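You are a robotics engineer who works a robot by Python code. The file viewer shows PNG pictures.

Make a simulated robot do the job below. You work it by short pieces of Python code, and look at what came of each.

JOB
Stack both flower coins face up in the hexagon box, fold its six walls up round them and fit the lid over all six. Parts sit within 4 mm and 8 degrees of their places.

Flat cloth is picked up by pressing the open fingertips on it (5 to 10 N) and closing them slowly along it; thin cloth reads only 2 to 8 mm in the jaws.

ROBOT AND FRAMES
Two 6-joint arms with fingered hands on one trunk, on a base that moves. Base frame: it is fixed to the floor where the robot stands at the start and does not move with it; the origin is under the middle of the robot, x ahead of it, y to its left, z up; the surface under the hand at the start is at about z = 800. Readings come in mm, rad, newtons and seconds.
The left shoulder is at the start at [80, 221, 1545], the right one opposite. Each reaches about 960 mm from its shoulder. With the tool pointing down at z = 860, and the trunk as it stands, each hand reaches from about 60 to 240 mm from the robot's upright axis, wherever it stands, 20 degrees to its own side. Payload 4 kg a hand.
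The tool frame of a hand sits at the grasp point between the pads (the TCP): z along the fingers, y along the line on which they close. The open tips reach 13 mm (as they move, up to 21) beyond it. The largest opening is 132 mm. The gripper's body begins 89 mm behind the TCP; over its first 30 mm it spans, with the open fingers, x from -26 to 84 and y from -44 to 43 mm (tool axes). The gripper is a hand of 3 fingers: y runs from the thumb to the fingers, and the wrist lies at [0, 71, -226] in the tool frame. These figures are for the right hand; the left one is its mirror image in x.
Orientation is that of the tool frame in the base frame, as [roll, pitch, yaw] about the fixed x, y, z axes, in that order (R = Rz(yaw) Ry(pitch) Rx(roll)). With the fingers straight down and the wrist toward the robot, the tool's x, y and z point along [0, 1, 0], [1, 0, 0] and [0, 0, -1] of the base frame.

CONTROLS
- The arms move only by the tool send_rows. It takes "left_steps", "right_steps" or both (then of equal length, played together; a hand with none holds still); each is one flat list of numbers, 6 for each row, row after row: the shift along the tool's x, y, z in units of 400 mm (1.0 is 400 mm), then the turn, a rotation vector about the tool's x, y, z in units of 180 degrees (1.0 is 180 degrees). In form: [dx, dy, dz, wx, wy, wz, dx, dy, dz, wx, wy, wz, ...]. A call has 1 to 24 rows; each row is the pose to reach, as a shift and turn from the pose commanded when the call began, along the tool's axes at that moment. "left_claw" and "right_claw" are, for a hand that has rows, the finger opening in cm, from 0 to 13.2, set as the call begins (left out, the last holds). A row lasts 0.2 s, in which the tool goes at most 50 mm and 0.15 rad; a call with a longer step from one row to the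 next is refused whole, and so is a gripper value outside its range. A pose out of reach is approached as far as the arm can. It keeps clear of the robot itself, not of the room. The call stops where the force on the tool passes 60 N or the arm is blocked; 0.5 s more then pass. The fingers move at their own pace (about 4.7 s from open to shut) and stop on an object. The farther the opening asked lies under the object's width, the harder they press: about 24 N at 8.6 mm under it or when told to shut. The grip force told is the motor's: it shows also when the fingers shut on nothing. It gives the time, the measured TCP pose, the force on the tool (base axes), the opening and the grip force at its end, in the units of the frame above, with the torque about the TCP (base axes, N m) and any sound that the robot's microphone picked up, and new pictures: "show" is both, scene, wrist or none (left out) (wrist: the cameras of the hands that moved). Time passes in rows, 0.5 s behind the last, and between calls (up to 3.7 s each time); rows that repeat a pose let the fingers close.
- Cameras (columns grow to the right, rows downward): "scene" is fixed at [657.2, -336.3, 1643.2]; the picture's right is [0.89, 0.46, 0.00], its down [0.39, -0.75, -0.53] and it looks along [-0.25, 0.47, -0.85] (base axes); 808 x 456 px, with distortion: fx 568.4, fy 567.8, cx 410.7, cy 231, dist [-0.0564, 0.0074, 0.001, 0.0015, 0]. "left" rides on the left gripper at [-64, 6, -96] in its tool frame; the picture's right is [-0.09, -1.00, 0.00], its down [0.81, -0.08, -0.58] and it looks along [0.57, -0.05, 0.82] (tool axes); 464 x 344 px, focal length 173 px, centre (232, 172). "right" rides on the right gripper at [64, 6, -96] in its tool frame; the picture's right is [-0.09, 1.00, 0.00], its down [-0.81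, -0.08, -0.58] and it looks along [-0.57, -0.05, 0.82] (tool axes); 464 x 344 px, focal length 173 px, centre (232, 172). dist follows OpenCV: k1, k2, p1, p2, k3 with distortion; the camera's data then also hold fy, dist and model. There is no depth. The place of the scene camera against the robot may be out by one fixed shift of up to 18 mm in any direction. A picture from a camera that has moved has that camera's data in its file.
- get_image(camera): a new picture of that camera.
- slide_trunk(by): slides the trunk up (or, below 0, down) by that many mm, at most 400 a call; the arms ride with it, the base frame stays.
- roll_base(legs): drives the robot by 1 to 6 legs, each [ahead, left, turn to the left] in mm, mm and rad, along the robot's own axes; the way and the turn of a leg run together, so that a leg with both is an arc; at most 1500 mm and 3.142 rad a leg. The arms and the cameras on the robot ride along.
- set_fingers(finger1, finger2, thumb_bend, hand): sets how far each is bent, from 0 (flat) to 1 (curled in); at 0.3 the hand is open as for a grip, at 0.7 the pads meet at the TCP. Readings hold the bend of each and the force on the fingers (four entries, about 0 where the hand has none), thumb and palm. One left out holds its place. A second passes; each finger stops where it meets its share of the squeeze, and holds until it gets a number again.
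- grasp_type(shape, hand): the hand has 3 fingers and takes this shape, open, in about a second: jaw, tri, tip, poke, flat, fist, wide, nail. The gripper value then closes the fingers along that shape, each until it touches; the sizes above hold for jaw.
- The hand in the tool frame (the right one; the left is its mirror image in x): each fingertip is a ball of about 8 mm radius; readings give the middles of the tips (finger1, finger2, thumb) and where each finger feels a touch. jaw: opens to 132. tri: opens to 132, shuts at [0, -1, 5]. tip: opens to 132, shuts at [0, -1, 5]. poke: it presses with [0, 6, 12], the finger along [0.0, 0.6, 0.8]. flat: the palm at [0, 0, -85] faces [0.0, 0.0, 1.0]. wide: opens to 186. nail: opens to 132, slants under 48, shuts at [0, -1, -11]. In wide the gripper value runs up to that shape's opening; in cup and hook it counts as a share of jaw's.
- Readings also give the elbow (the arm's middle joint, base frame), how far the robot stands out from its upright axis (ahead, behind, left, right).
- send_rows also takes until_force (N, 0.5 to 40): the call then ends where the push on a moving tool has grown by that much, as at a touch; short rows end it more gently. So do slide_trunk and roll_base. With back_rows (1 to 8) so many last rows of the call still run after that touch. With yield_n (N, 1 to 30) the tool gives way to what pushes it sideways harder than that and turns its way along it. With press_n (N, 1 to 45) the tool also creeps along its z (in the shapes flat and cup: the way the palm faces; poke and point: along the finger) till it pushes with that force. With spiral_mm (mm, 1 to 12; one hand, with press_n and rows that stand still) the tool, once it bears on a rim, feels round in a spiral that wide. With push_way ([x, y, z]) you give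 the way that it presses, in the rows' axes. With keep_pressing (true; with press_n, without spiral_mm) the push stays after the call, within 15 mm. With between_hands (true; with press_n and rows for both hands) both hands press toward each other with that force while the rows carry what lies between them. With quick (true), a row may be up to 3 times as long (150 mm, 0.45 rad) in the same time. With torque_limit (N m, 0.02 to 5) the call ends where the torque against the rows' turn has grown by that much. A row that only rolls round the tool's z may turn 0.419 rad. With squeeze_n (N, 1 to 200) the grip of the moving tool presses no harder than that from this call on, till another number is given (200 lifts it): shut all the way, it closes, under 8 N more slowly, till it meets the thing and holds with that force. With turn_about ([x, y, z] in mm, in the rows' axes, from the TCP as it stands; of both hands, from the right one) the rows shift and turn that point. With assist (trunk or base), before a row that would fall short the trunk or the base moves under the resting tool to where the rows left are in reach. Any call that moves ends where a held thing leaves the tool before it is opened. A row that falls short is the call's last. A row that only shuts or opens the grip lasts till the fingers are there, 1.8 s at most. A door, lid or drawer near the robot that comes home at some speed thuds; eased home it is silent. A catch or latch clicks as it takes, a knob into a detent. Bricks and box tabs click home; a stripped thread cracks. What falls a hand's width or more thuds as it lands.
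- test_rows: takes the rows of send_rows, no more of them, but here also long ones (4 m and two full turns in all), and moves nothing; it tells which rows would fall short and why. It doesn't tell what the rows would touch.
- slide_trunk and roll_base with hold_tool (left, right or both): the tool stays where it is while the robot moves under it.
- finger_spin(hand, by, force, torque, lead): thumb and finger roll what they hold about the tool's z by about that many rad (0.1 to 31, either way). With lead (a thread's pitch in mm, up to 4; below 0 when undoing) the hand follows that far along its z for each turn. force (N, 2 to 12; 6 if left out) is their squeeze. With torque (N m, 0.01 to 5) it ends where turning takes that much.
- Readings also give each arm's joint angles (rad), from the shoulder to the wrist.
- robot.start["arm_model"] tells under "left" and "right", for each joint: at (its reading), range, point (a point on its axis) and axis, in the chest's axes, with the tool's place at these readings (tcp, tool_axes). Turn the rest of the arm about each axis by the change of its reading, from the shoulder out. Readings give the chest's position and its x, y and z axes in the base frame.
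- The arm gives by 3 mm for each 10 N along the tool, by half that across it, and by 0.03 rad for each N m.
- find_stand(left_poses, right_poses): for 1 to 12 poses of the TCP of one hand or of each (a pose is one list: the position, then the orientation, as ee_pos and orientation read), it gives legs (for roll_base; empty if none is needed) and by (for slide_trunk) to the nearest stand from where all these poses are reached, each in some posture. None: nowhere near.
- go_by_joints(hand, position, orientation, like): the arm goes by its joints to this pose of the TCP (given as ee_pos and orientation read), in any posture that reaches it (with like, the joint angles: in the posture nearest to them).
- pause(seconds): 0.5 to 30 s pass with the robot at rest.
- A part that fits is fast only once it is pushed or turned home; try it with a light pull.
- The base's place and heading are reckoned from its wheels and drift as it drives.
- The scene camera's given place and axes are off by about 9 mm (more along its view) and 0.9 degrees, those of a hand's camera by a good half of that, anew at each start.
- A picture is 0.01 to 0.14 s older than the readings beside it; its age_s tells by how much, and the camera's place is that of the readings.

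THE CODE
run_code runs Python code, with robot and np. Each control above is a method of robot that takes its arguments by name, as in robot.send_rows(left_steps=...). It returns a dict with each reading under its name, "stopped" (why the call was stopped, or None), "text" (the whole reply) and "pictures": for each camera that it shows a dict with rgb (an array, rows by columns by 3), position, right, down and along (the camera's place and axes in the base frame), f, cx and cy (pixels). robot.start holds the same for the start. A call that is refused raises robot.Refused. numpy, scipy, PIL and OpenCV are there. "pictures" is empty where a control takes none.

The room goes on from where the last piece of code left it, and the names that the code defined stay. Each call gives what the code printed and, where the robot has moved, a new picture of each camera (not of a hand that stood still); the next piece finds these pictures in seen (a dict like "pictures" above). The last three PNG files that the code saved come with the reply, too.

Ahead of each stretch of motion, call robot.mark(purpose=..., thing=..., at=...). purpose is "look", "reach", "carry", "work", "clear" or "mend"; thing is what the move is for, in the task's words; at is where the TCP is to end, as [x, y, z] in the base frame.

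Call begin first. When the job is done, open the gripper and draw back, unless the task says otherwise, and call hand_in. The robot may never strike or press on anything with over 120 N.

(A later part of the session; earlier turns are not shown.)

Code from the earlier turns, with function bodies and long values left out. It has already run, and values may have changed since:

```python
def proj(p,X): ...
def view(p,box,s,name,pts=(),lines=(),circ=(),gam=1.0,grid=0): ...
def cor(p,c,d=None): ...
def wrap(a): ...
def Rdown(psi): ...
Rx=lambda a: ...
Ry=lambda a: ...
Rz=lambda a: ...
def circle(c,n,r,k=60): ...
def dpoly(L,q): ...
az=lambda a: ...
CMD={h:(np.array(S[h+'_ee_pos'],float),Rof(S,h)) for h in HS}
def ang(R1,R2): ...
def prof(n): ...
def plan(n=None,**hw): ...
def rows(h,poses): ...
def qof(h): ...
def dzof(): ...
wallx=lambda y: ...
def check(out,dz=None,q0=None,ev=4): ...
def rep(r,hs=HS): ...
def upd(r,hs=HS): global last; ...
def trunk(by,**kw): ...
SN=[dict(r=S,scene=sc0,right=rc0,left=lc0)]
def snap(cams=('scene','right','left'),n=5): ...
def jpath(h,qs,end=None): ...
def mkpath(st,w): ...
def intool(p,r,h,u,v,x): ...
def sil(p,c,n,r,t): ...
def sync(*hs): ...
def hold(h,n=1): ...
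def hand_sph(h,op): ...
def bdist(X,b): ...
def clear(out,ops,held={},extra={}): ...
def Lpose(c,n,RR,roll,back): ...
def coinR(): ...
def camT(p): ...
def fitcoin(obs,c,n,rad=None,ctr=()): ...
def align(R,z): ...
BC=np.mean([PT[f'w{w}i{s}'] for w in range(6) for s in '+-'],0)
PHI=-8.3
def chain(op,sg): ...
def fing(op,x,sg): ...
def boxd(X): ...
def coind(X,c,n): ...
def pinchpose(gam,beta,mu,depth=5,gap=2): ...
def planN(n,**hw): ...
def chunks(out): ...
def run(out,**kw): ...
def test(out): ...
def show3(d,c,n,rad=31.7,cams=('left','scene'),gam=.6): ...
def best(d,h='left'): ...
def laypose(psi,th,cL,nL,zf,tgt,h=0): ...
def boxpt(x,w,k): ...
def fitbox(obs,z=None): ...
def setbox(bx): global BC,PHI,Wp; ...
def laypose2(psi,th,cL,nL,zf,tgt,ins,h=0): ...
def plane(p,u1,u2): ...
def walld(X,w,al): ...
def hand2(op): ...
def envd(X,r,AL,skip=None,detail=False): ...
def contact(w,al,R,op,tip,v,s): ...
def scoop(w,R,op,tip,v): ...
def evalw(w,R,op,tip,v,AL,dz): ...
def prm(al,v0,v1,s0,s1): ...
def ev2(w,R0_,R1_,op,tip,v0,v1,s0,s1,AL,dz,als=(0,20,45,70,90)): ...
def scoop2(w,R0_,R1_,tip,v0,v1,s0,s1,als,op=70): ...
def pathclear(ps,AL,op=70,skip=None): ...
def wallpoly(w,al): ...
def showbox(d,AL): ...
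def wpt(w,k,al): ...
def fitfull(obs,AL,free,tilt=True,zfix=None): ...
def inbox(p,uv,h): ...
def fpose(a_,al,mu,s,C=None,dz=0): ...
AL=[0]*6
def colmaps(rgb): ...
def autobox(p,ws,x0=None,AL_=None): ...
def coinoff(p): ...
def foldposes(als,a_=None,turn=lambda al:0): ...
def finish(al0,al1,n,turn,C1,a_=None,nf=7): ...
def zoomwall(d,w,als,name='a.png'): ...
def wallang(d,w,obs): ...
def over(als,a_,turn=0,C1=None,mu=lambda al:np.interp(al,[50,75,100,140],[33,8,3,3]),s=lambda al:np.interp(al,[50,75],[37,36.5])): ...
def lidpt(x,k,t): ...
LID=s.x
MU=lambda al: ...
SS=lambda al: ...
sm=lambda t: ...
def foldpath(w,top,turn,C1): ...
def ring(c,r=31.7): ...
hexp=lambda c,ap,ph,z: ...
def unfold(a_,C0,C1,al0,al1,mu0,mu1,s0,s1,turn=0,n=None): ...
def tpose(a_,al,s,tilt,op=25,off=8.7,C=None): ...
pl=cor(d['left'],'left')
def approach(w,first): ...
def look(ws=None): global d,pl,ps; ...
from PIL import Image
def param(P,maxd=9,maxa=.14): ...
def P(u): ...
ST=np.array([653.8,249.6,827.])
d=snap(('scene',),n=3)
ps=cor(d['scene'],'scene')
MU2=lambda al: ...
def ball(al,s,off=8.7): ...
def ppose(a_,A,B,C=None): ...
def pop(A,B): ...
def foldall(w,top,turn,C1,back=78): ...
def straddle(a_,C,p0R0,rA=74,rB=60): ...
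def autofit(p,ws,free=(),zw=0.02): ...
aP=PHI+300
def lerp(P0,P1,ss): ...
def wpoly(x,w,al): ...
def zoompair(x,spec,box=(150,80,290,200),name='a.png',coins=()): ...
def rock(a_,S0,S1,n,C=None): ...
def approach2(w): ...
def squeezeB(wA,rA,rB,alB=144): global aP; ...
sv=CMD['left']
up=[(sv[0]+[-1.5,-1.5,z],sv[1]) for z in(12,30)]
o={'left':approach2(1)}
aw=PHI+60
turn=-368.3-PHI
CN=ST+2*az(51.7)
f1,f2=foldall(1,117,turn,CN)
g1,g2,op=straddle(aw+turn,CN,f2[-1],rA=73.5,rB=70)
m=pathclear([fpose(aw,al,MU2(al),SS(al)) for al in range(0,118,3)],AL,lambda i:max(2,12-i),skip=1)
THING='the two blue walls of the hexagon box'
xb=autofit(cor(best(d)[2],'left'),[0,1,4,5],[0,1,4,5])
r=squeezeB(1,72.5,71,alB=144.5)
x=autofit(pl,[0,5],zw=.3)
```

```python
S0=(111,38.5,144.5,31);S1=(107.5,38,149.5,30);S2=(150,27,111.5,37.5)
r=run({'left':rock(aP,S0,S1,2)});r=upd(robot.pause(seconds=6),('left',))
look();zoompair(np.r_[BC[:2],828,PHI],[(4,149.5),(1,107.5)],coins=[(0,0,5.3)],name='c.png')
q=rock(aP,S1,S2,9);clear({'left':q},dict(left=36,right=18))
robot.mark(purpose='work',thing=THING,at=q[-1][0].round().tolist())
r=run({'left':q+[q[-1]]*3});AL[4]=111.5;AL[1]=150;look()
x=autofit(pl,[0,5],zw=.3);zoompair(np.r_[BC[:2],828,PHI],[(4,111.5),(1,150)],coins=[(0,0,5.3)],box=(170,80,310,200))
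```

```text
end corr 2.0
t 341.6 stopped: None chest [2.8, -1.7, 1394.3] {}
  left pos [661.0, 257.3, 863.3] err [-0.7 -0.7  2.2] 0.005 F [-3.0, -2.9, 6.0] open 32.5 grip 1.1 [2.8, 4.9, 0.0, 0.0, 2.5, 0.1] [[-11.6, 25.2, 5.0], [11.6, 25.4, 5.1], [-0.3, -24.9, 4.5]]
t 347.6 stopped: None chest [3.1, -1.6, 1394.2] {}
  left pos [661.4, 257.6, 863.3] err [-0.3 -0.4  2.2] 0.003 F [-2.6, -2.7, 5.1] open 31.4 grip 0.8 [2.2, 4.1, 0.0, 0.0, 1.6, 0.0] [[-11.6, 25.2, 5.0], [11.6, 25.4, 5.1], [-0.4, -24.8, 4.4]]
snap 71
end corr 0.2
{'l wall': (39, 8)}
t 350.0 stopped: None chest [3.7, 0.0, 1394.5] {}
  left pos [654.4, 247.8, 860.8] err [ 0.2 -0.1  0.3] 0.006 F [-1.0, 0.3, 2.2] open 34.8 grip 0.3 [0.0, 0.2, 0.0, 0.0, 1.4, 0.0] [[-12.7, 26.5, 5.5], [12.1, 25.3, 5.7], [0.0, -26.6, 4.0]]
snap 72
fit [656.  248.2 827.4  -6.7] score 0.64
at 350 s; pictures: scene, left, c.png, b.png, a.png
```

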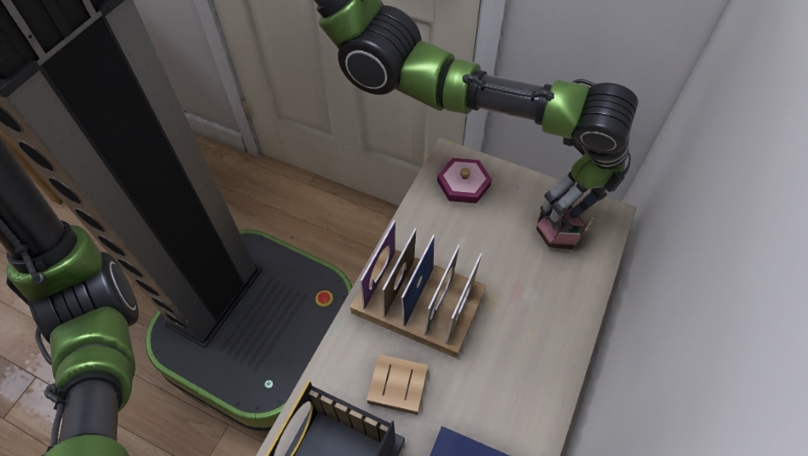

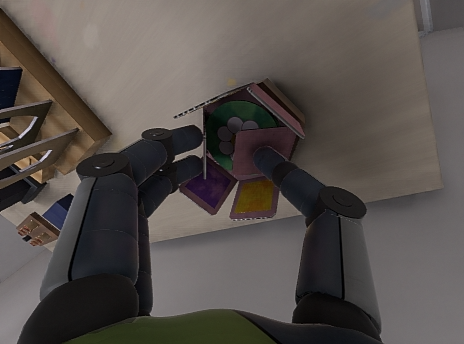

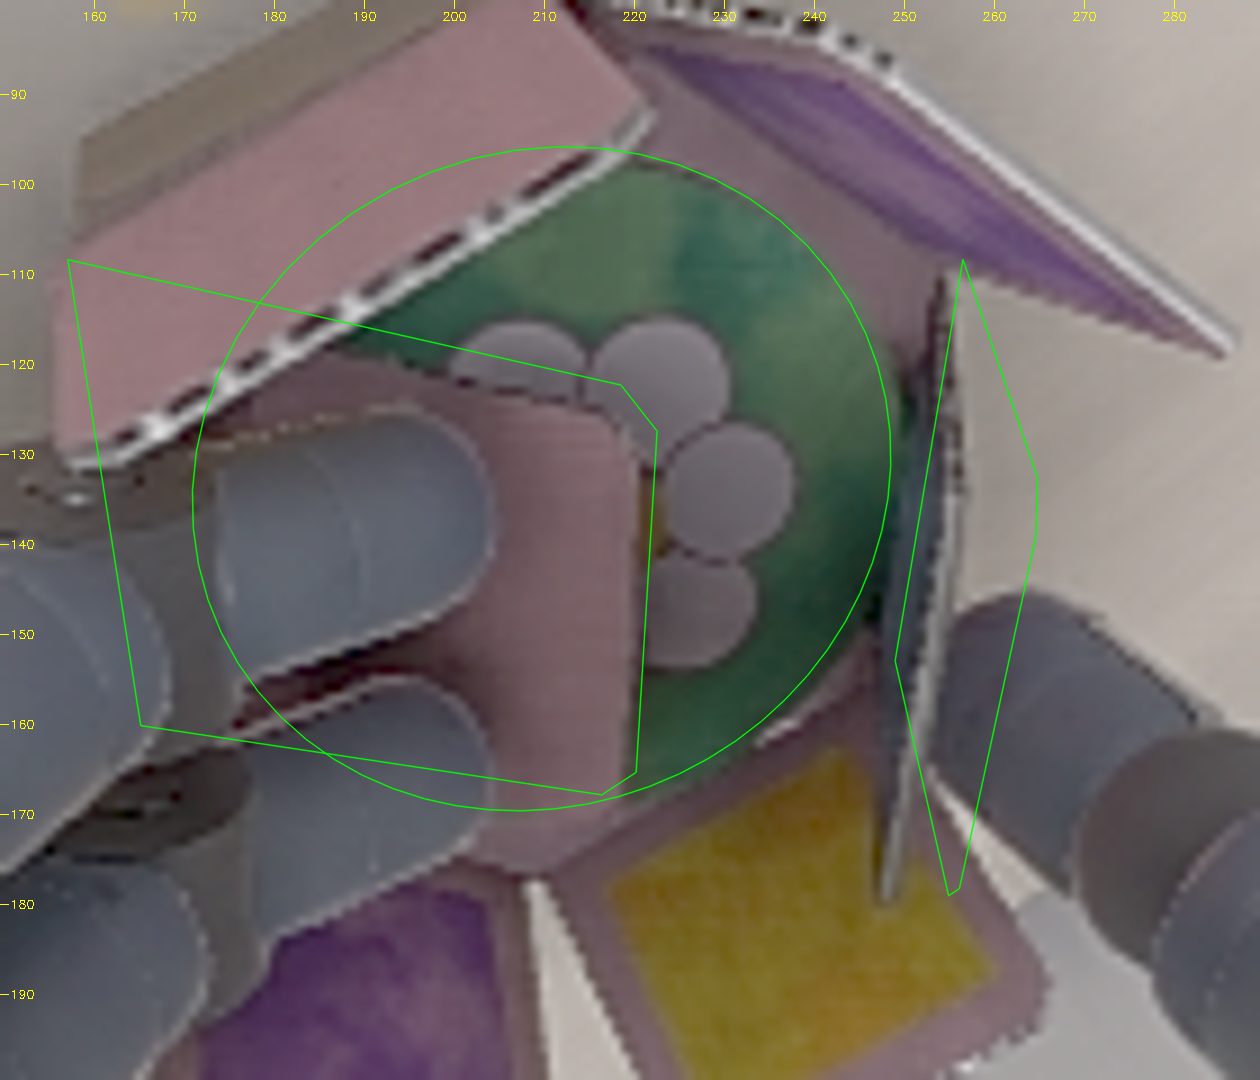

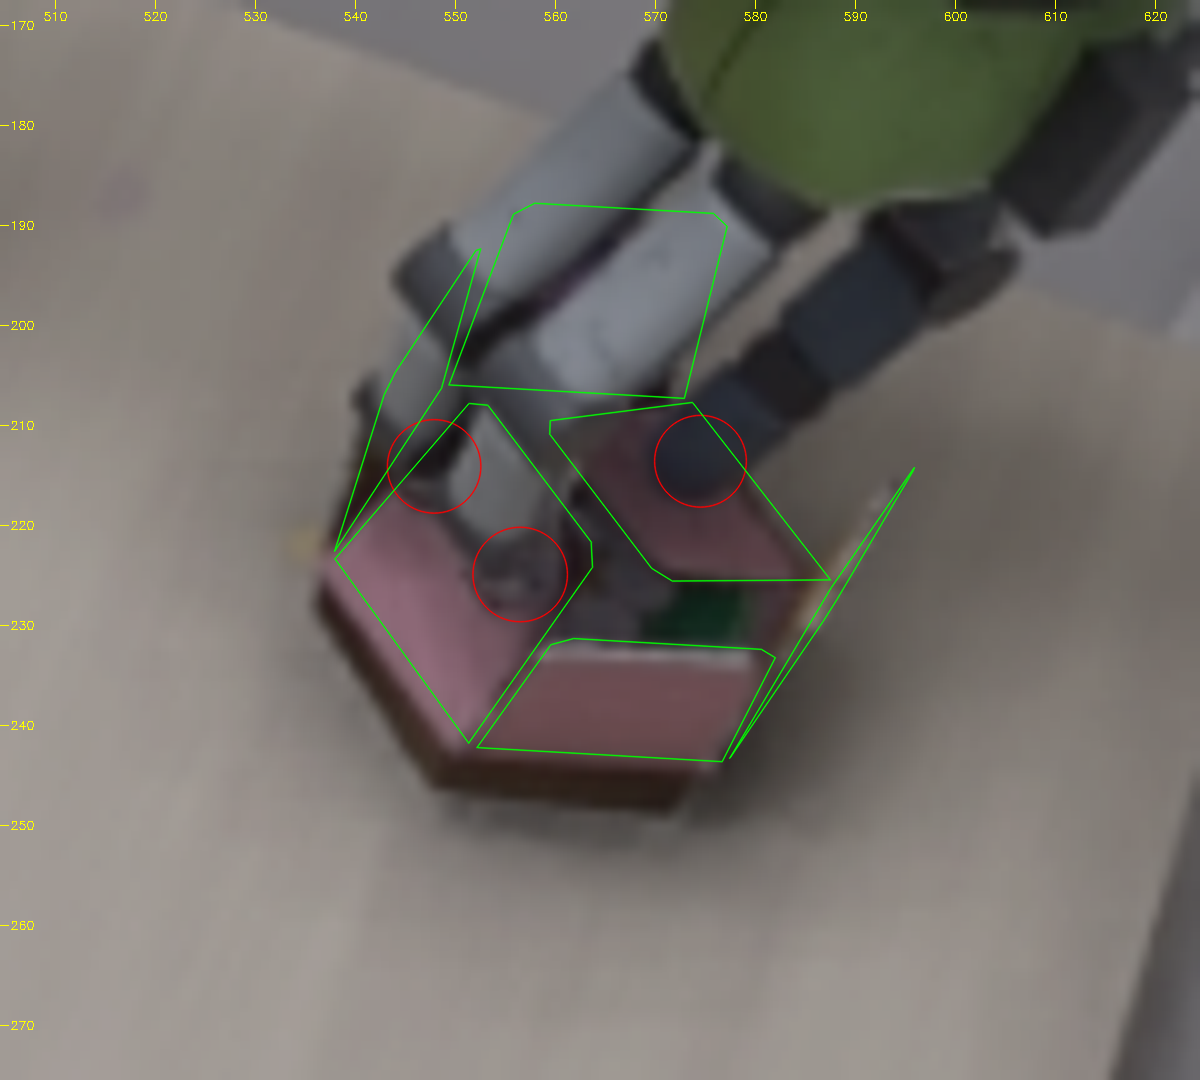

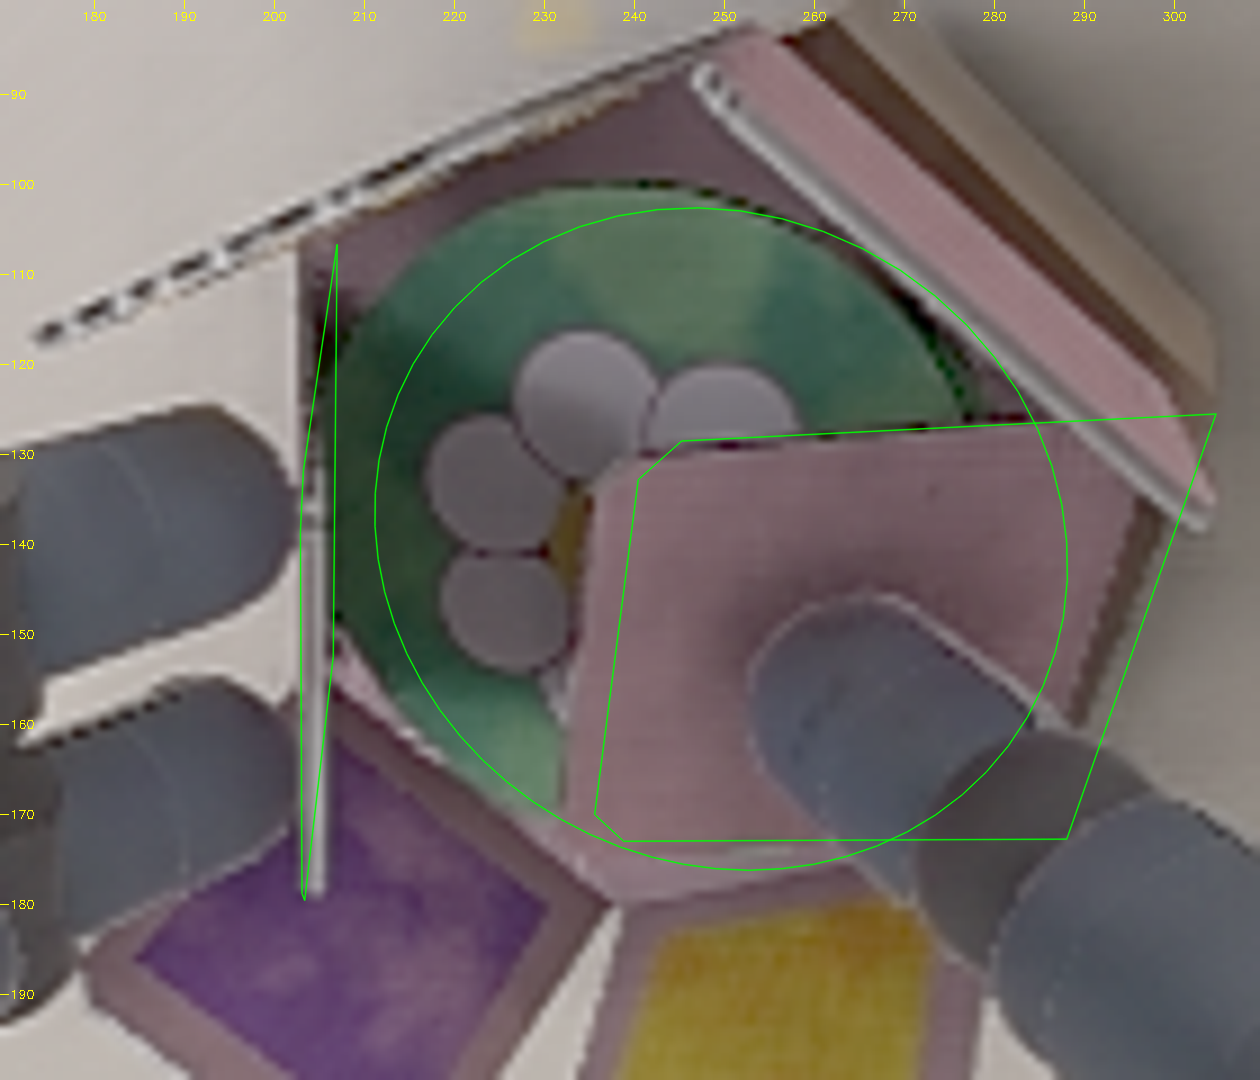

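```python
r=upd(robot.pause(seconds=7),('left',));look()
x=autofit(pl,[0,5],zw=.3);zoompair(x,[(4,116),(1,147)],coins=[(0,0,5.3)],box=(170,80,310,200))
ims=[]
for i in(50,52,62,69,len(SN)-1):
    p_=cor(SN[i]['scene'],'scene');view(p_,(528,218,590,256),10,'t.png',lines=[proj(p_,hexp([654.3,250.3],36.5,-8.3,z)) for z in(801,)],gam=.5,grid=10);ims.append(np.array(Image.open('t.png').convert('RGB')))
ims.append(ims[0]*0);Image.fromarray(np.vstack([np.hstack(ims[i:i+2]) for i in(0,2,4)])).save('c.png')
import os;os.remove('t.png')
```

```text
t 357.0 stopped: None chest [3.8, 0.1, 1394.5] {}
  left pos [654.4, 247.8, 860.6] err [ 0.2 -0.1  0.1] 0.006 F [0.3, 0.3, 0.7] open 34.8 grip 0.4 [0.1, 0.1, 0.0, 0.0, 0.9, 0.0] [[-12.7, 26.5, 5.5], [12.1, 25.3, 5.7], [0.0, -26.6, 4.0]]
snap 73
fit [655.9 248.  827.4  -6.7] score 0.64
at 357 s; pictures: scene, b.png, a.png, c.png
```

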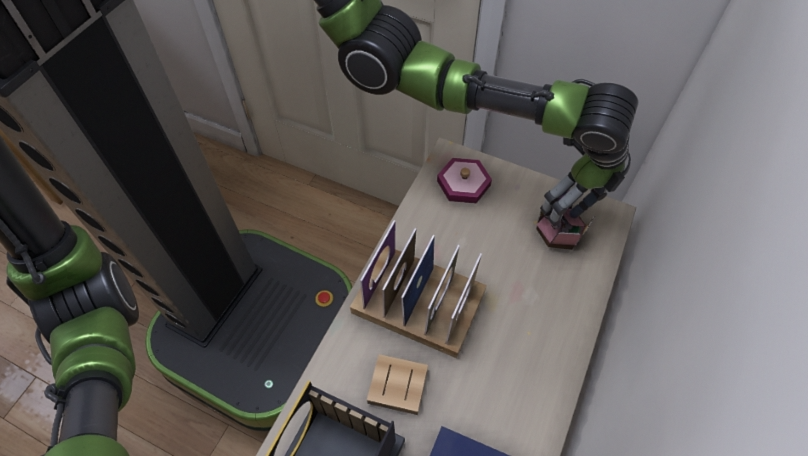

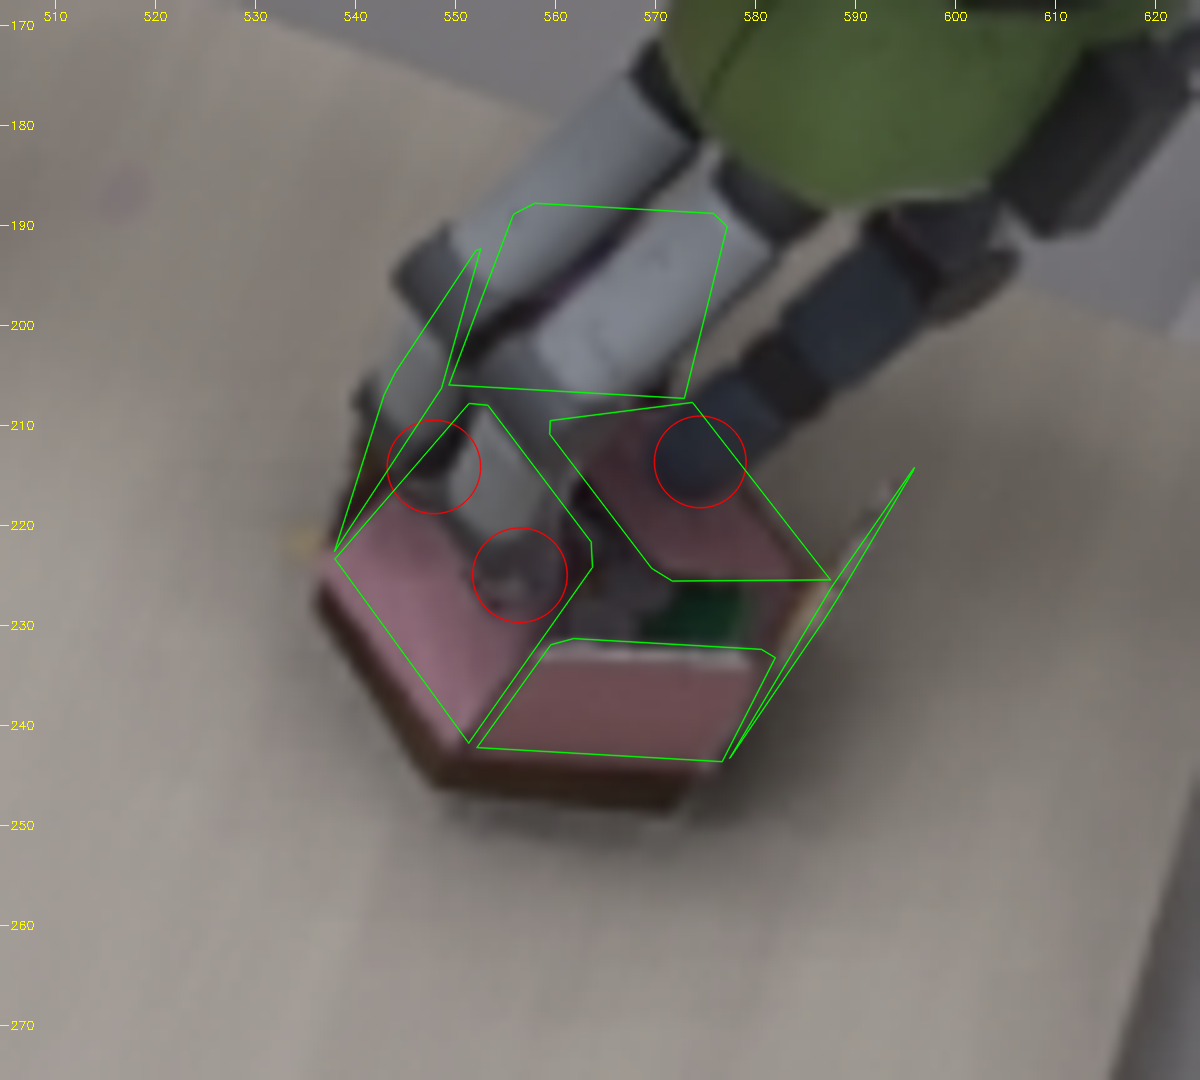

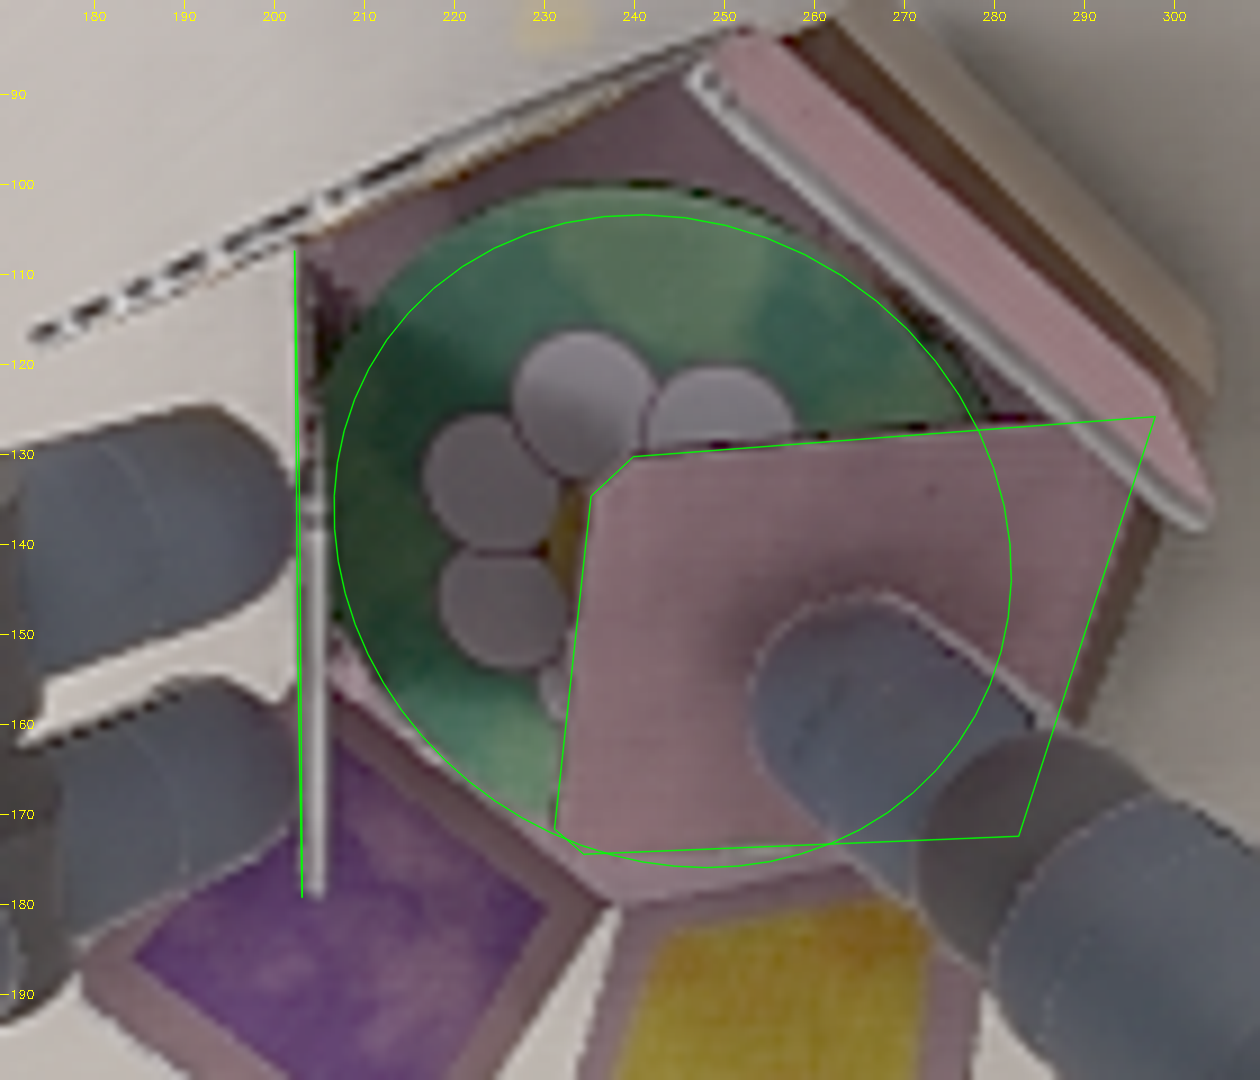

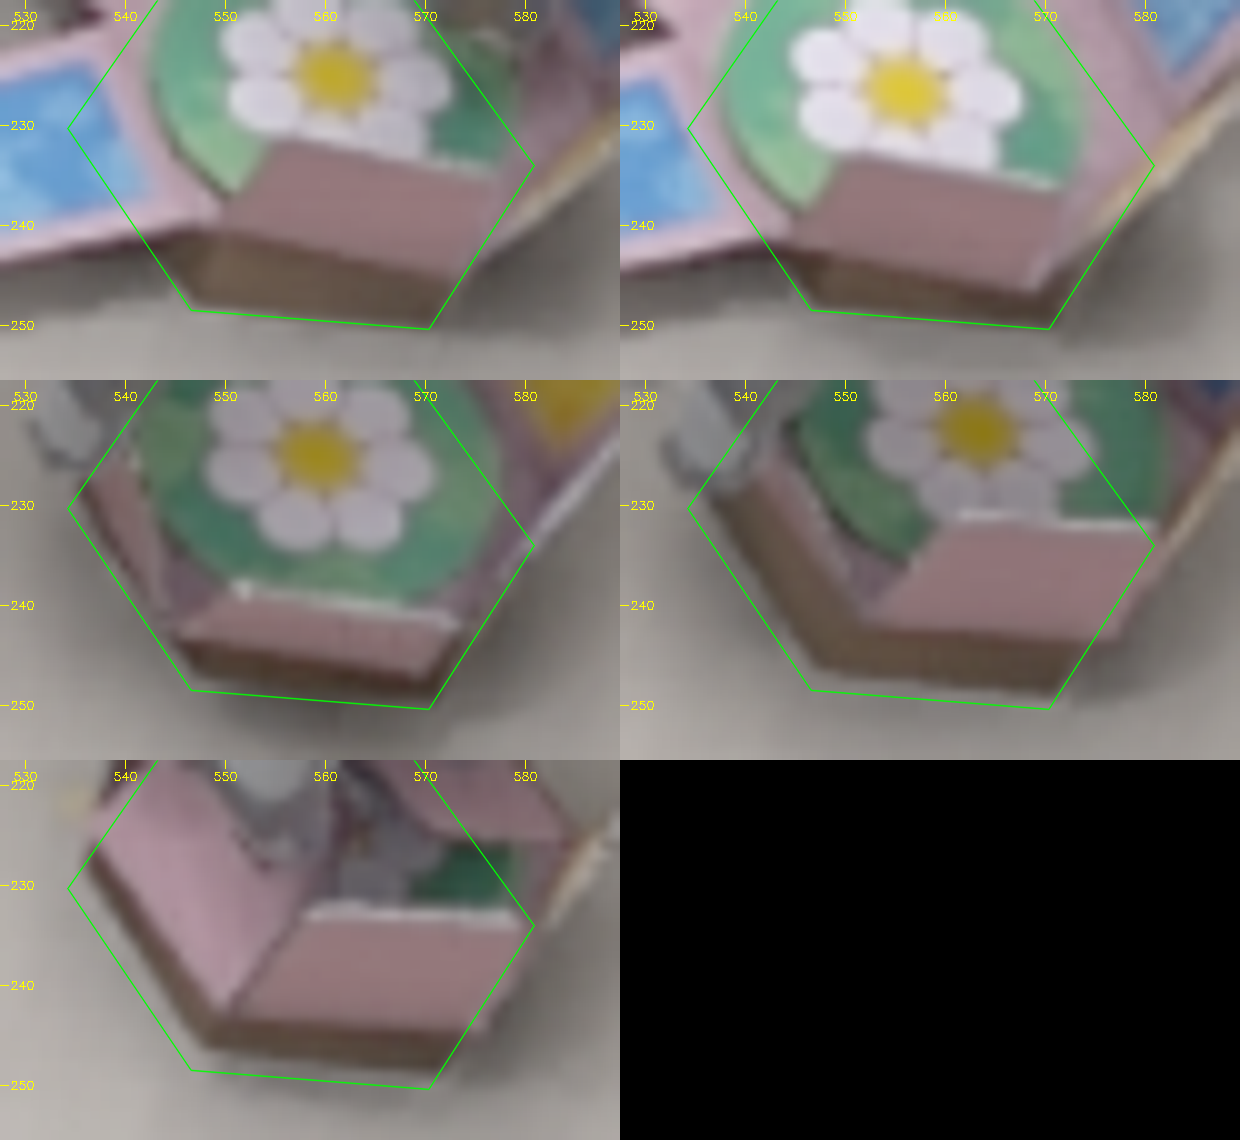

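```python
setbox([655.7,248.8,827,-6.7]);C0=BC.copy();C1=C0+[-.3,6.2,0]
S0=np.array((147,28.5,117,36.5));S1=np.array((128,33,131,32.3));print(ppose(aP,ball(*S0[:2]),ball(*S0[2:]))[0],CMD['left'][0],pop(ball(*S0[:2]),ball(*S0[2:])),pop(ball(*S1[:2]),ball(*S1[2:])))
q=[]
for u in prof(6):
    S=S0+(S1-S0)*u;q.append(ppose(aP-2*u,ball(*S[:2]),ball(*S[2:]),C0+(C1-C0)*u))
robot.mark(purpose='work',thing='flower coins and hexagon box',at=q[-1][0].round().tolist())
r=run({'left':q});setbox(np.r_[C1,PHI-2]);aP-=2
AL[1]=128;AL[4]=131;look();x=autofit(pl,[0,5],zw=.3);zoompair(x,[(4,131),(1,128)],coins=[(0,0,5.3)],box=(160,70,300,190))
```

```text
[653.184 245.437 860.653] [654.213 247.907 860.478] 34.08319944492325 32.13076613598706
t 358.7 stopped: None chest [3.7, 0.0, 1394.5] {}
  left pos [654.2, 254.4, 861.3] err [-1.3 -0.7 -0.5] 0.002 F [-0.5, -0.3, 0.5] open 35.1 grip 0.3 [0.2, 0.1, 0.0, 0.1, 0.1, 0.1] [[-12.7, 26.5, 5.5], [12.1, 25.3, 5.7], [0.0, -26.6, 4.0]]
snap 74
fit [658.5 254.3 827.2  -8.9] score 0.11
at 359 s; pictures: scene, left, b.png, a.png
```

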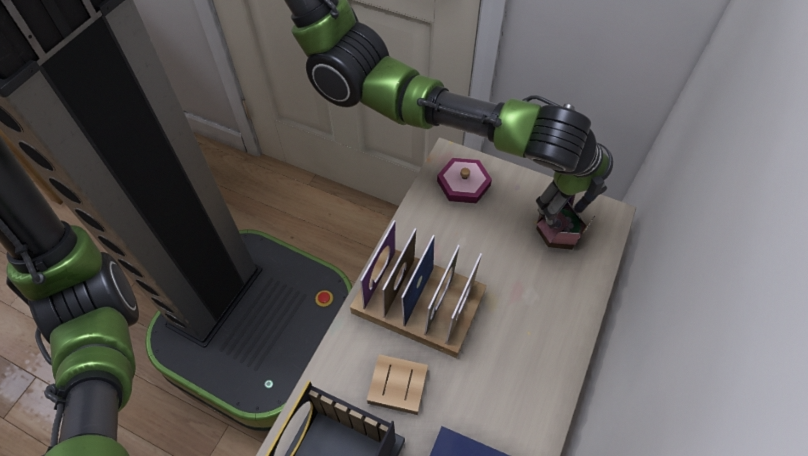

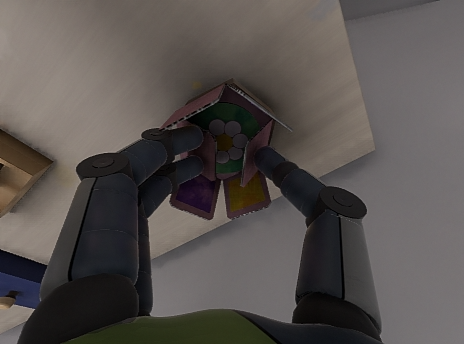

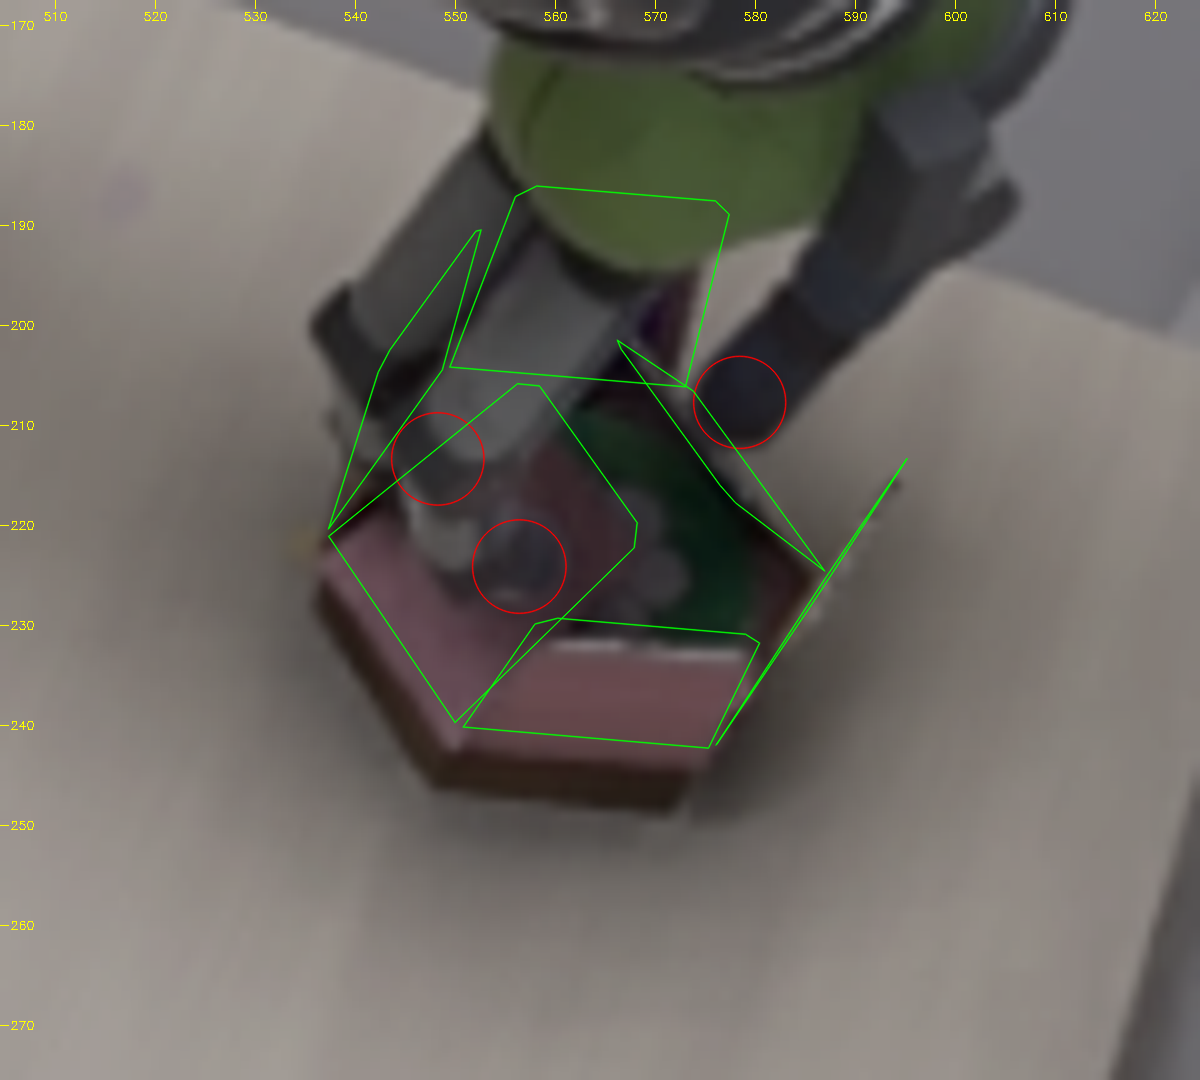

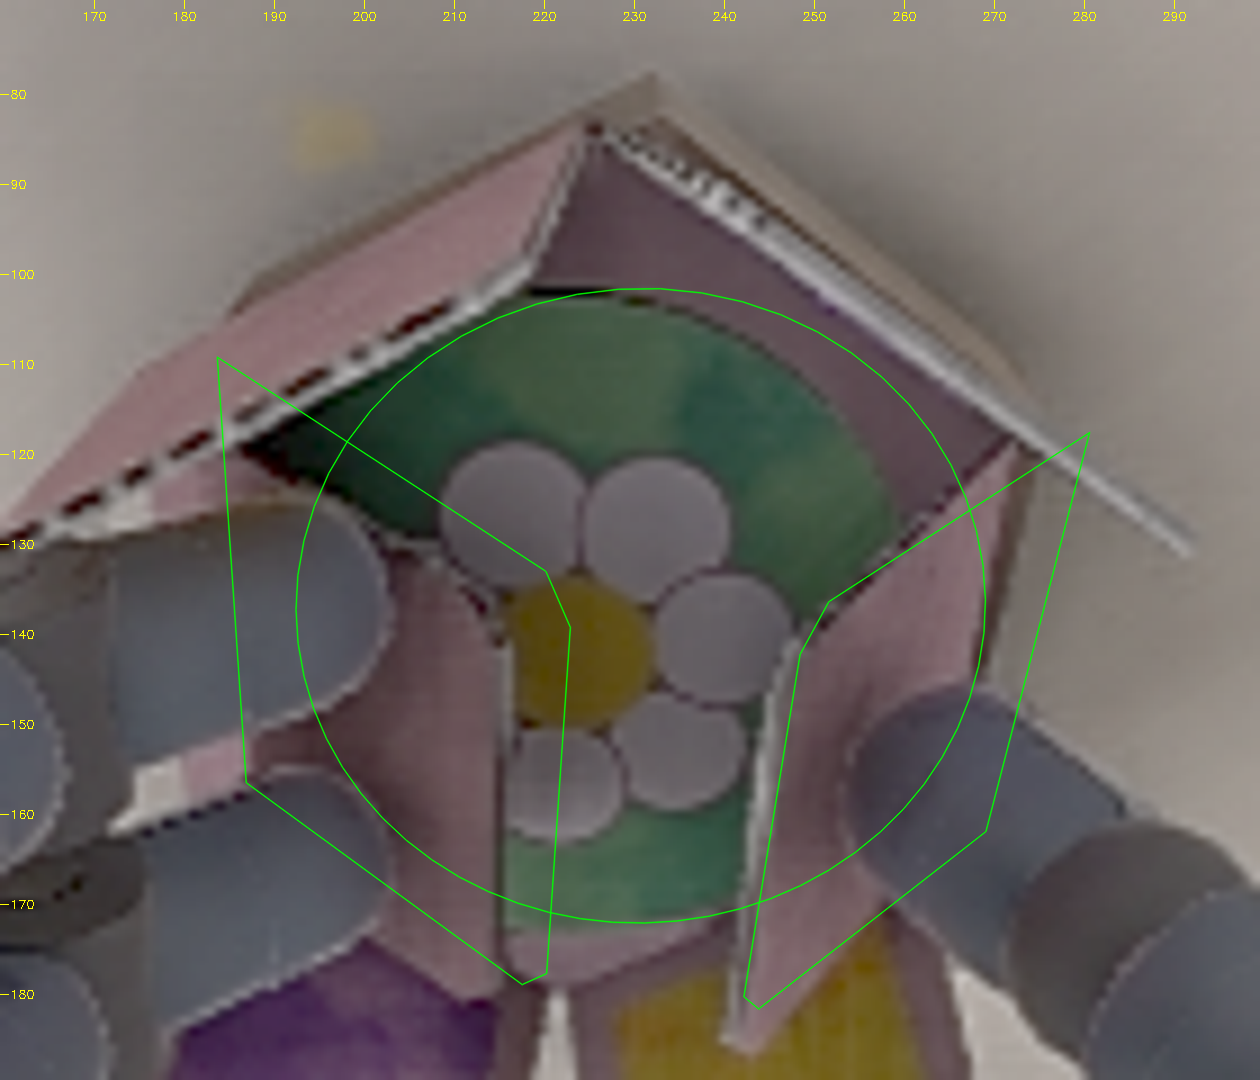

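```python
setbox([655.6,249.5,827,-7.3]);aP=PHI+60
Pe=ppose(aP,(47,34),(47,34),BC+az(aP)*1.5)
robot.mark(purpose='clear',thing=THING,at=(Pe[0]+[0,0,30]).round().tolist())
q=lerp(CMD['left'],Pe,[.1,.3,.55,.8,1,1,1,1,1])+[(Pe[0]+[-.9,-1.2,z],Pe[1]) for z in(8,24,34)]
r=run({'left':q},left_claw=9.2)
AL[1]=87;AL[4]=87;look();x=autofit(pl,[0,1,4,5],[0,1,4,5]);xb=autofit(cor(best(d)[2],'left'),[0,1,4,5],[0,1,4,5]);xs=autofit(ps,[1,2],[1],zw=1)
zoompair(x,[(w,AL[w]) for w in range(6)],coins=[(0,0,5.3)],box=(155,65,305,200))
```

```text
t 361.6 stopped: None chest [3.7, -0.1, 1394.5] {}
  left pos [655.7, 249.9, 899.3] err [0.3 0.6 0.2] 0.009 F [-0.1, -0.8, -0.3] open 92.3 grip 0.2 [0.1, 0.1, 0.0, 0.1, 0.0, 0.0] [[-12.3, 53.9, 4.9], [11.7, 53.7, 6.0], [0.1, -55.0, 3.5]]
snap 75
fit [655.8 248.1 827.2  -7.1  84.   85.2  88.1  80.4] score 0.60
fit [656.2 249.1 827.2  -7.2  84.5  85.5  88.3  80.5] score 0.60
fit [654.9 249.8 827.2  -7.5  85.3] score 0.34
at 362 s; pictures: scene, left, b.png, a.png
```

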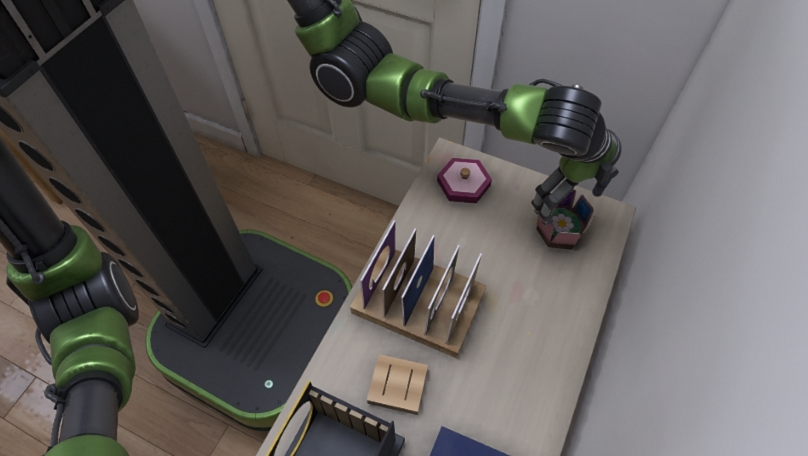

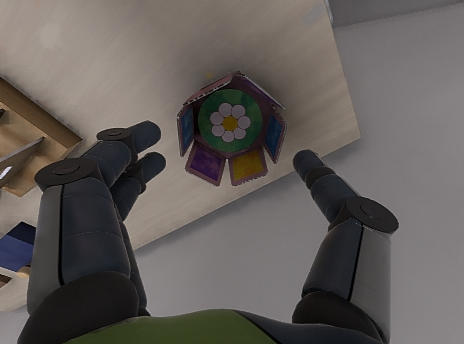

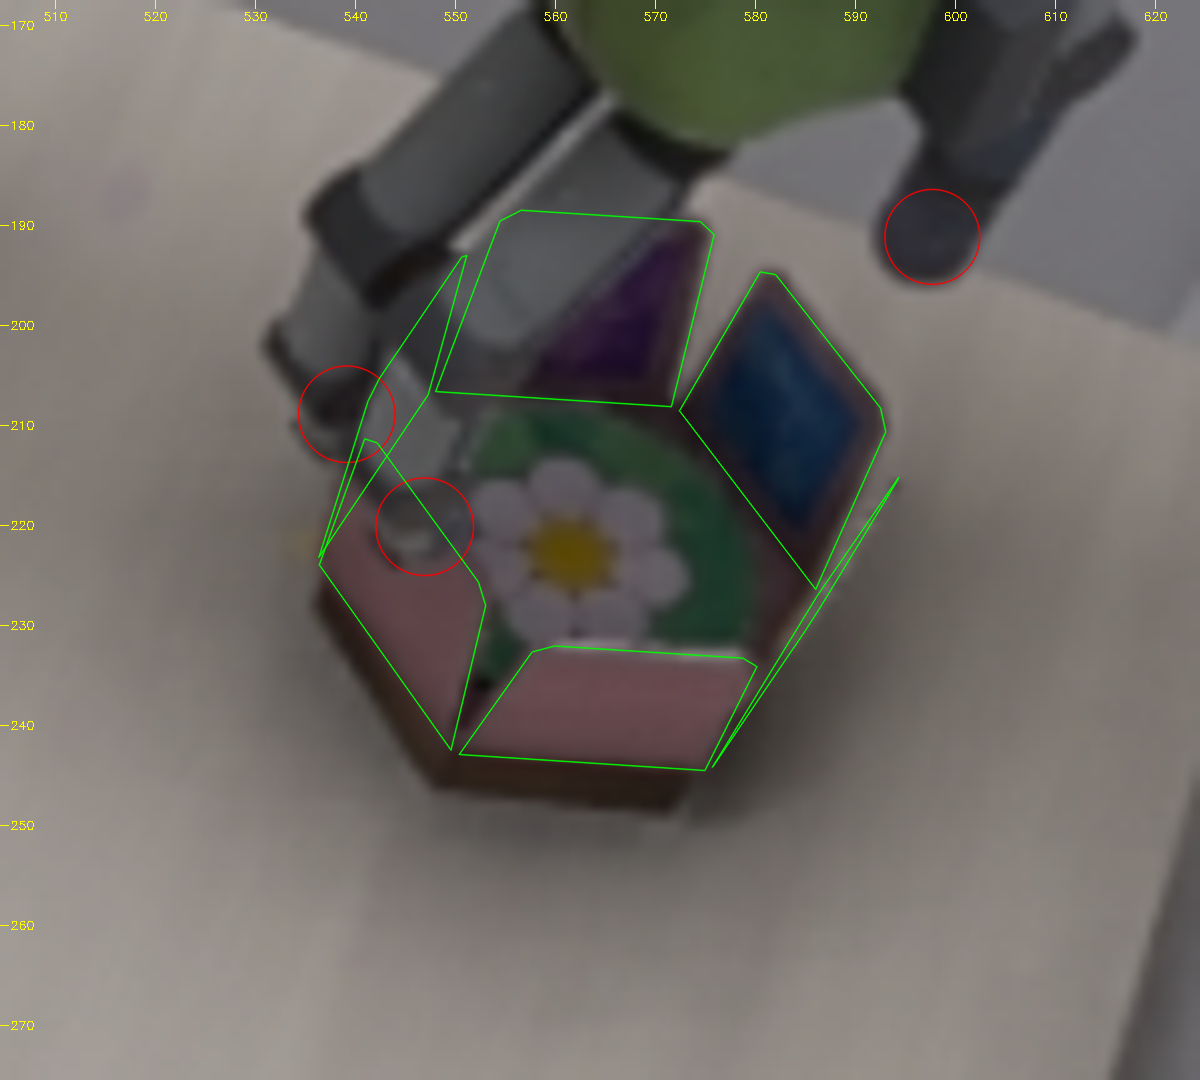

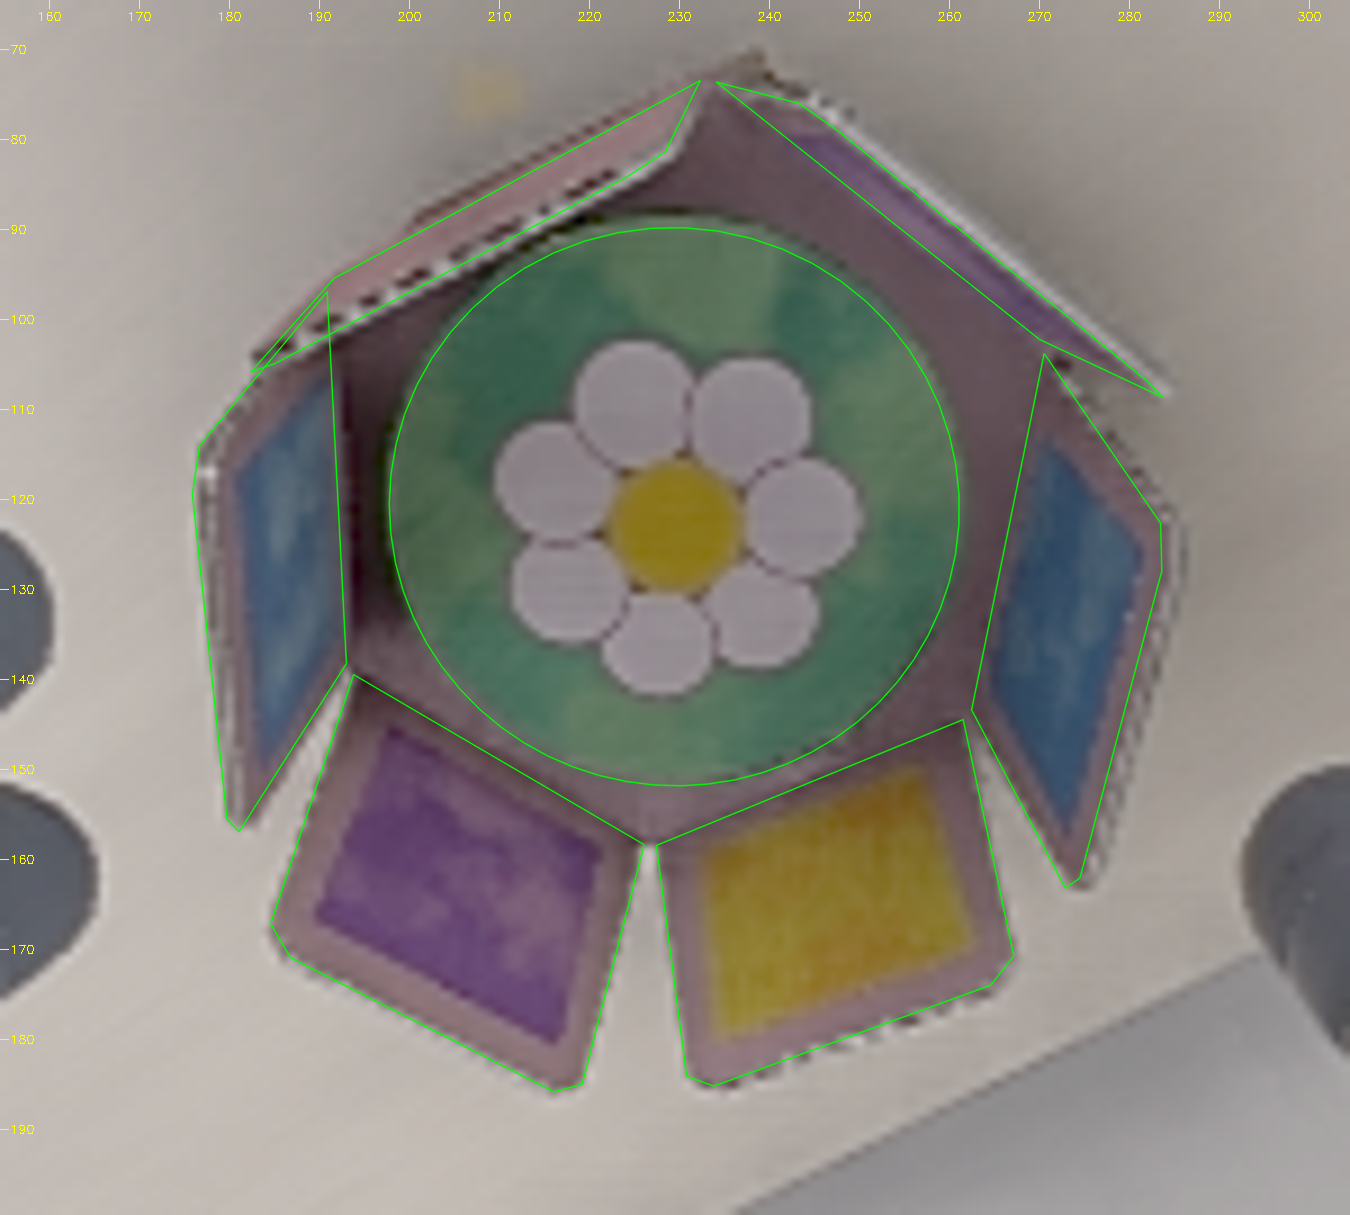

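```python
setbox([655.6,249.3,827,-7.3]);AL[:]=[84.5,85.3,81.6,88.4,88,81];SNbox=len(SN)-1
print(LID)
PSI=-142;Rl=Rdown(PSI);Pk=np.array([456.3,274.5,868])-Rl@[0,2.5,0]
o=plan(left=[(np.array([570,262,905.]),Rdown(-134)),(Pk+[12,0,16],Rl),(Pk,Rl)],n=8);check(o,ev=2);clear(o,dict(left=60,right=18));test(o)
pathclear(o['left'],AL,80)
view(ps,(430,150,500,210),14,'a.png',gam=.8,grid=10)
```

```text
[455.609 276.455 818.706  52.009  52.213  41.108  -8.574 798.463]
left 0 [648. 250. 900.] [-0.05  0.42  1.44 -0.56 -1.43 -2.22] 
left 2 [590. 259. 905.] [-0.03  0.25  1.69 -0.51 -1.46 -2.35] 
left 4 [511. 272. 898.] [ 0.01  0.03  1.95 -0.44 -1.43 -2.49] 
left 6 [462. 276. 875.] [ 0.04 -0.12  2.04 -0.4  -1.35 -2.54] 
left 7 [458. 276. 868.] [ 0.04 -0.14  2.04 -0.4  -1.33 -2.53] 
left rows 8 min margin 0.46 wall 68
{'l lid': (3, 7)}
every row is in reach
left fingertips at the last pose, as now bent (base frame): [[408.0, 253.0, 863.0], [424.0, 235.0, 862.0], [502.0, 311.0, 864.0]]
{'w1': (12.6, 0), 'lid': (1.1, 7)}
at 362 s; pictures: scene, a.png
```

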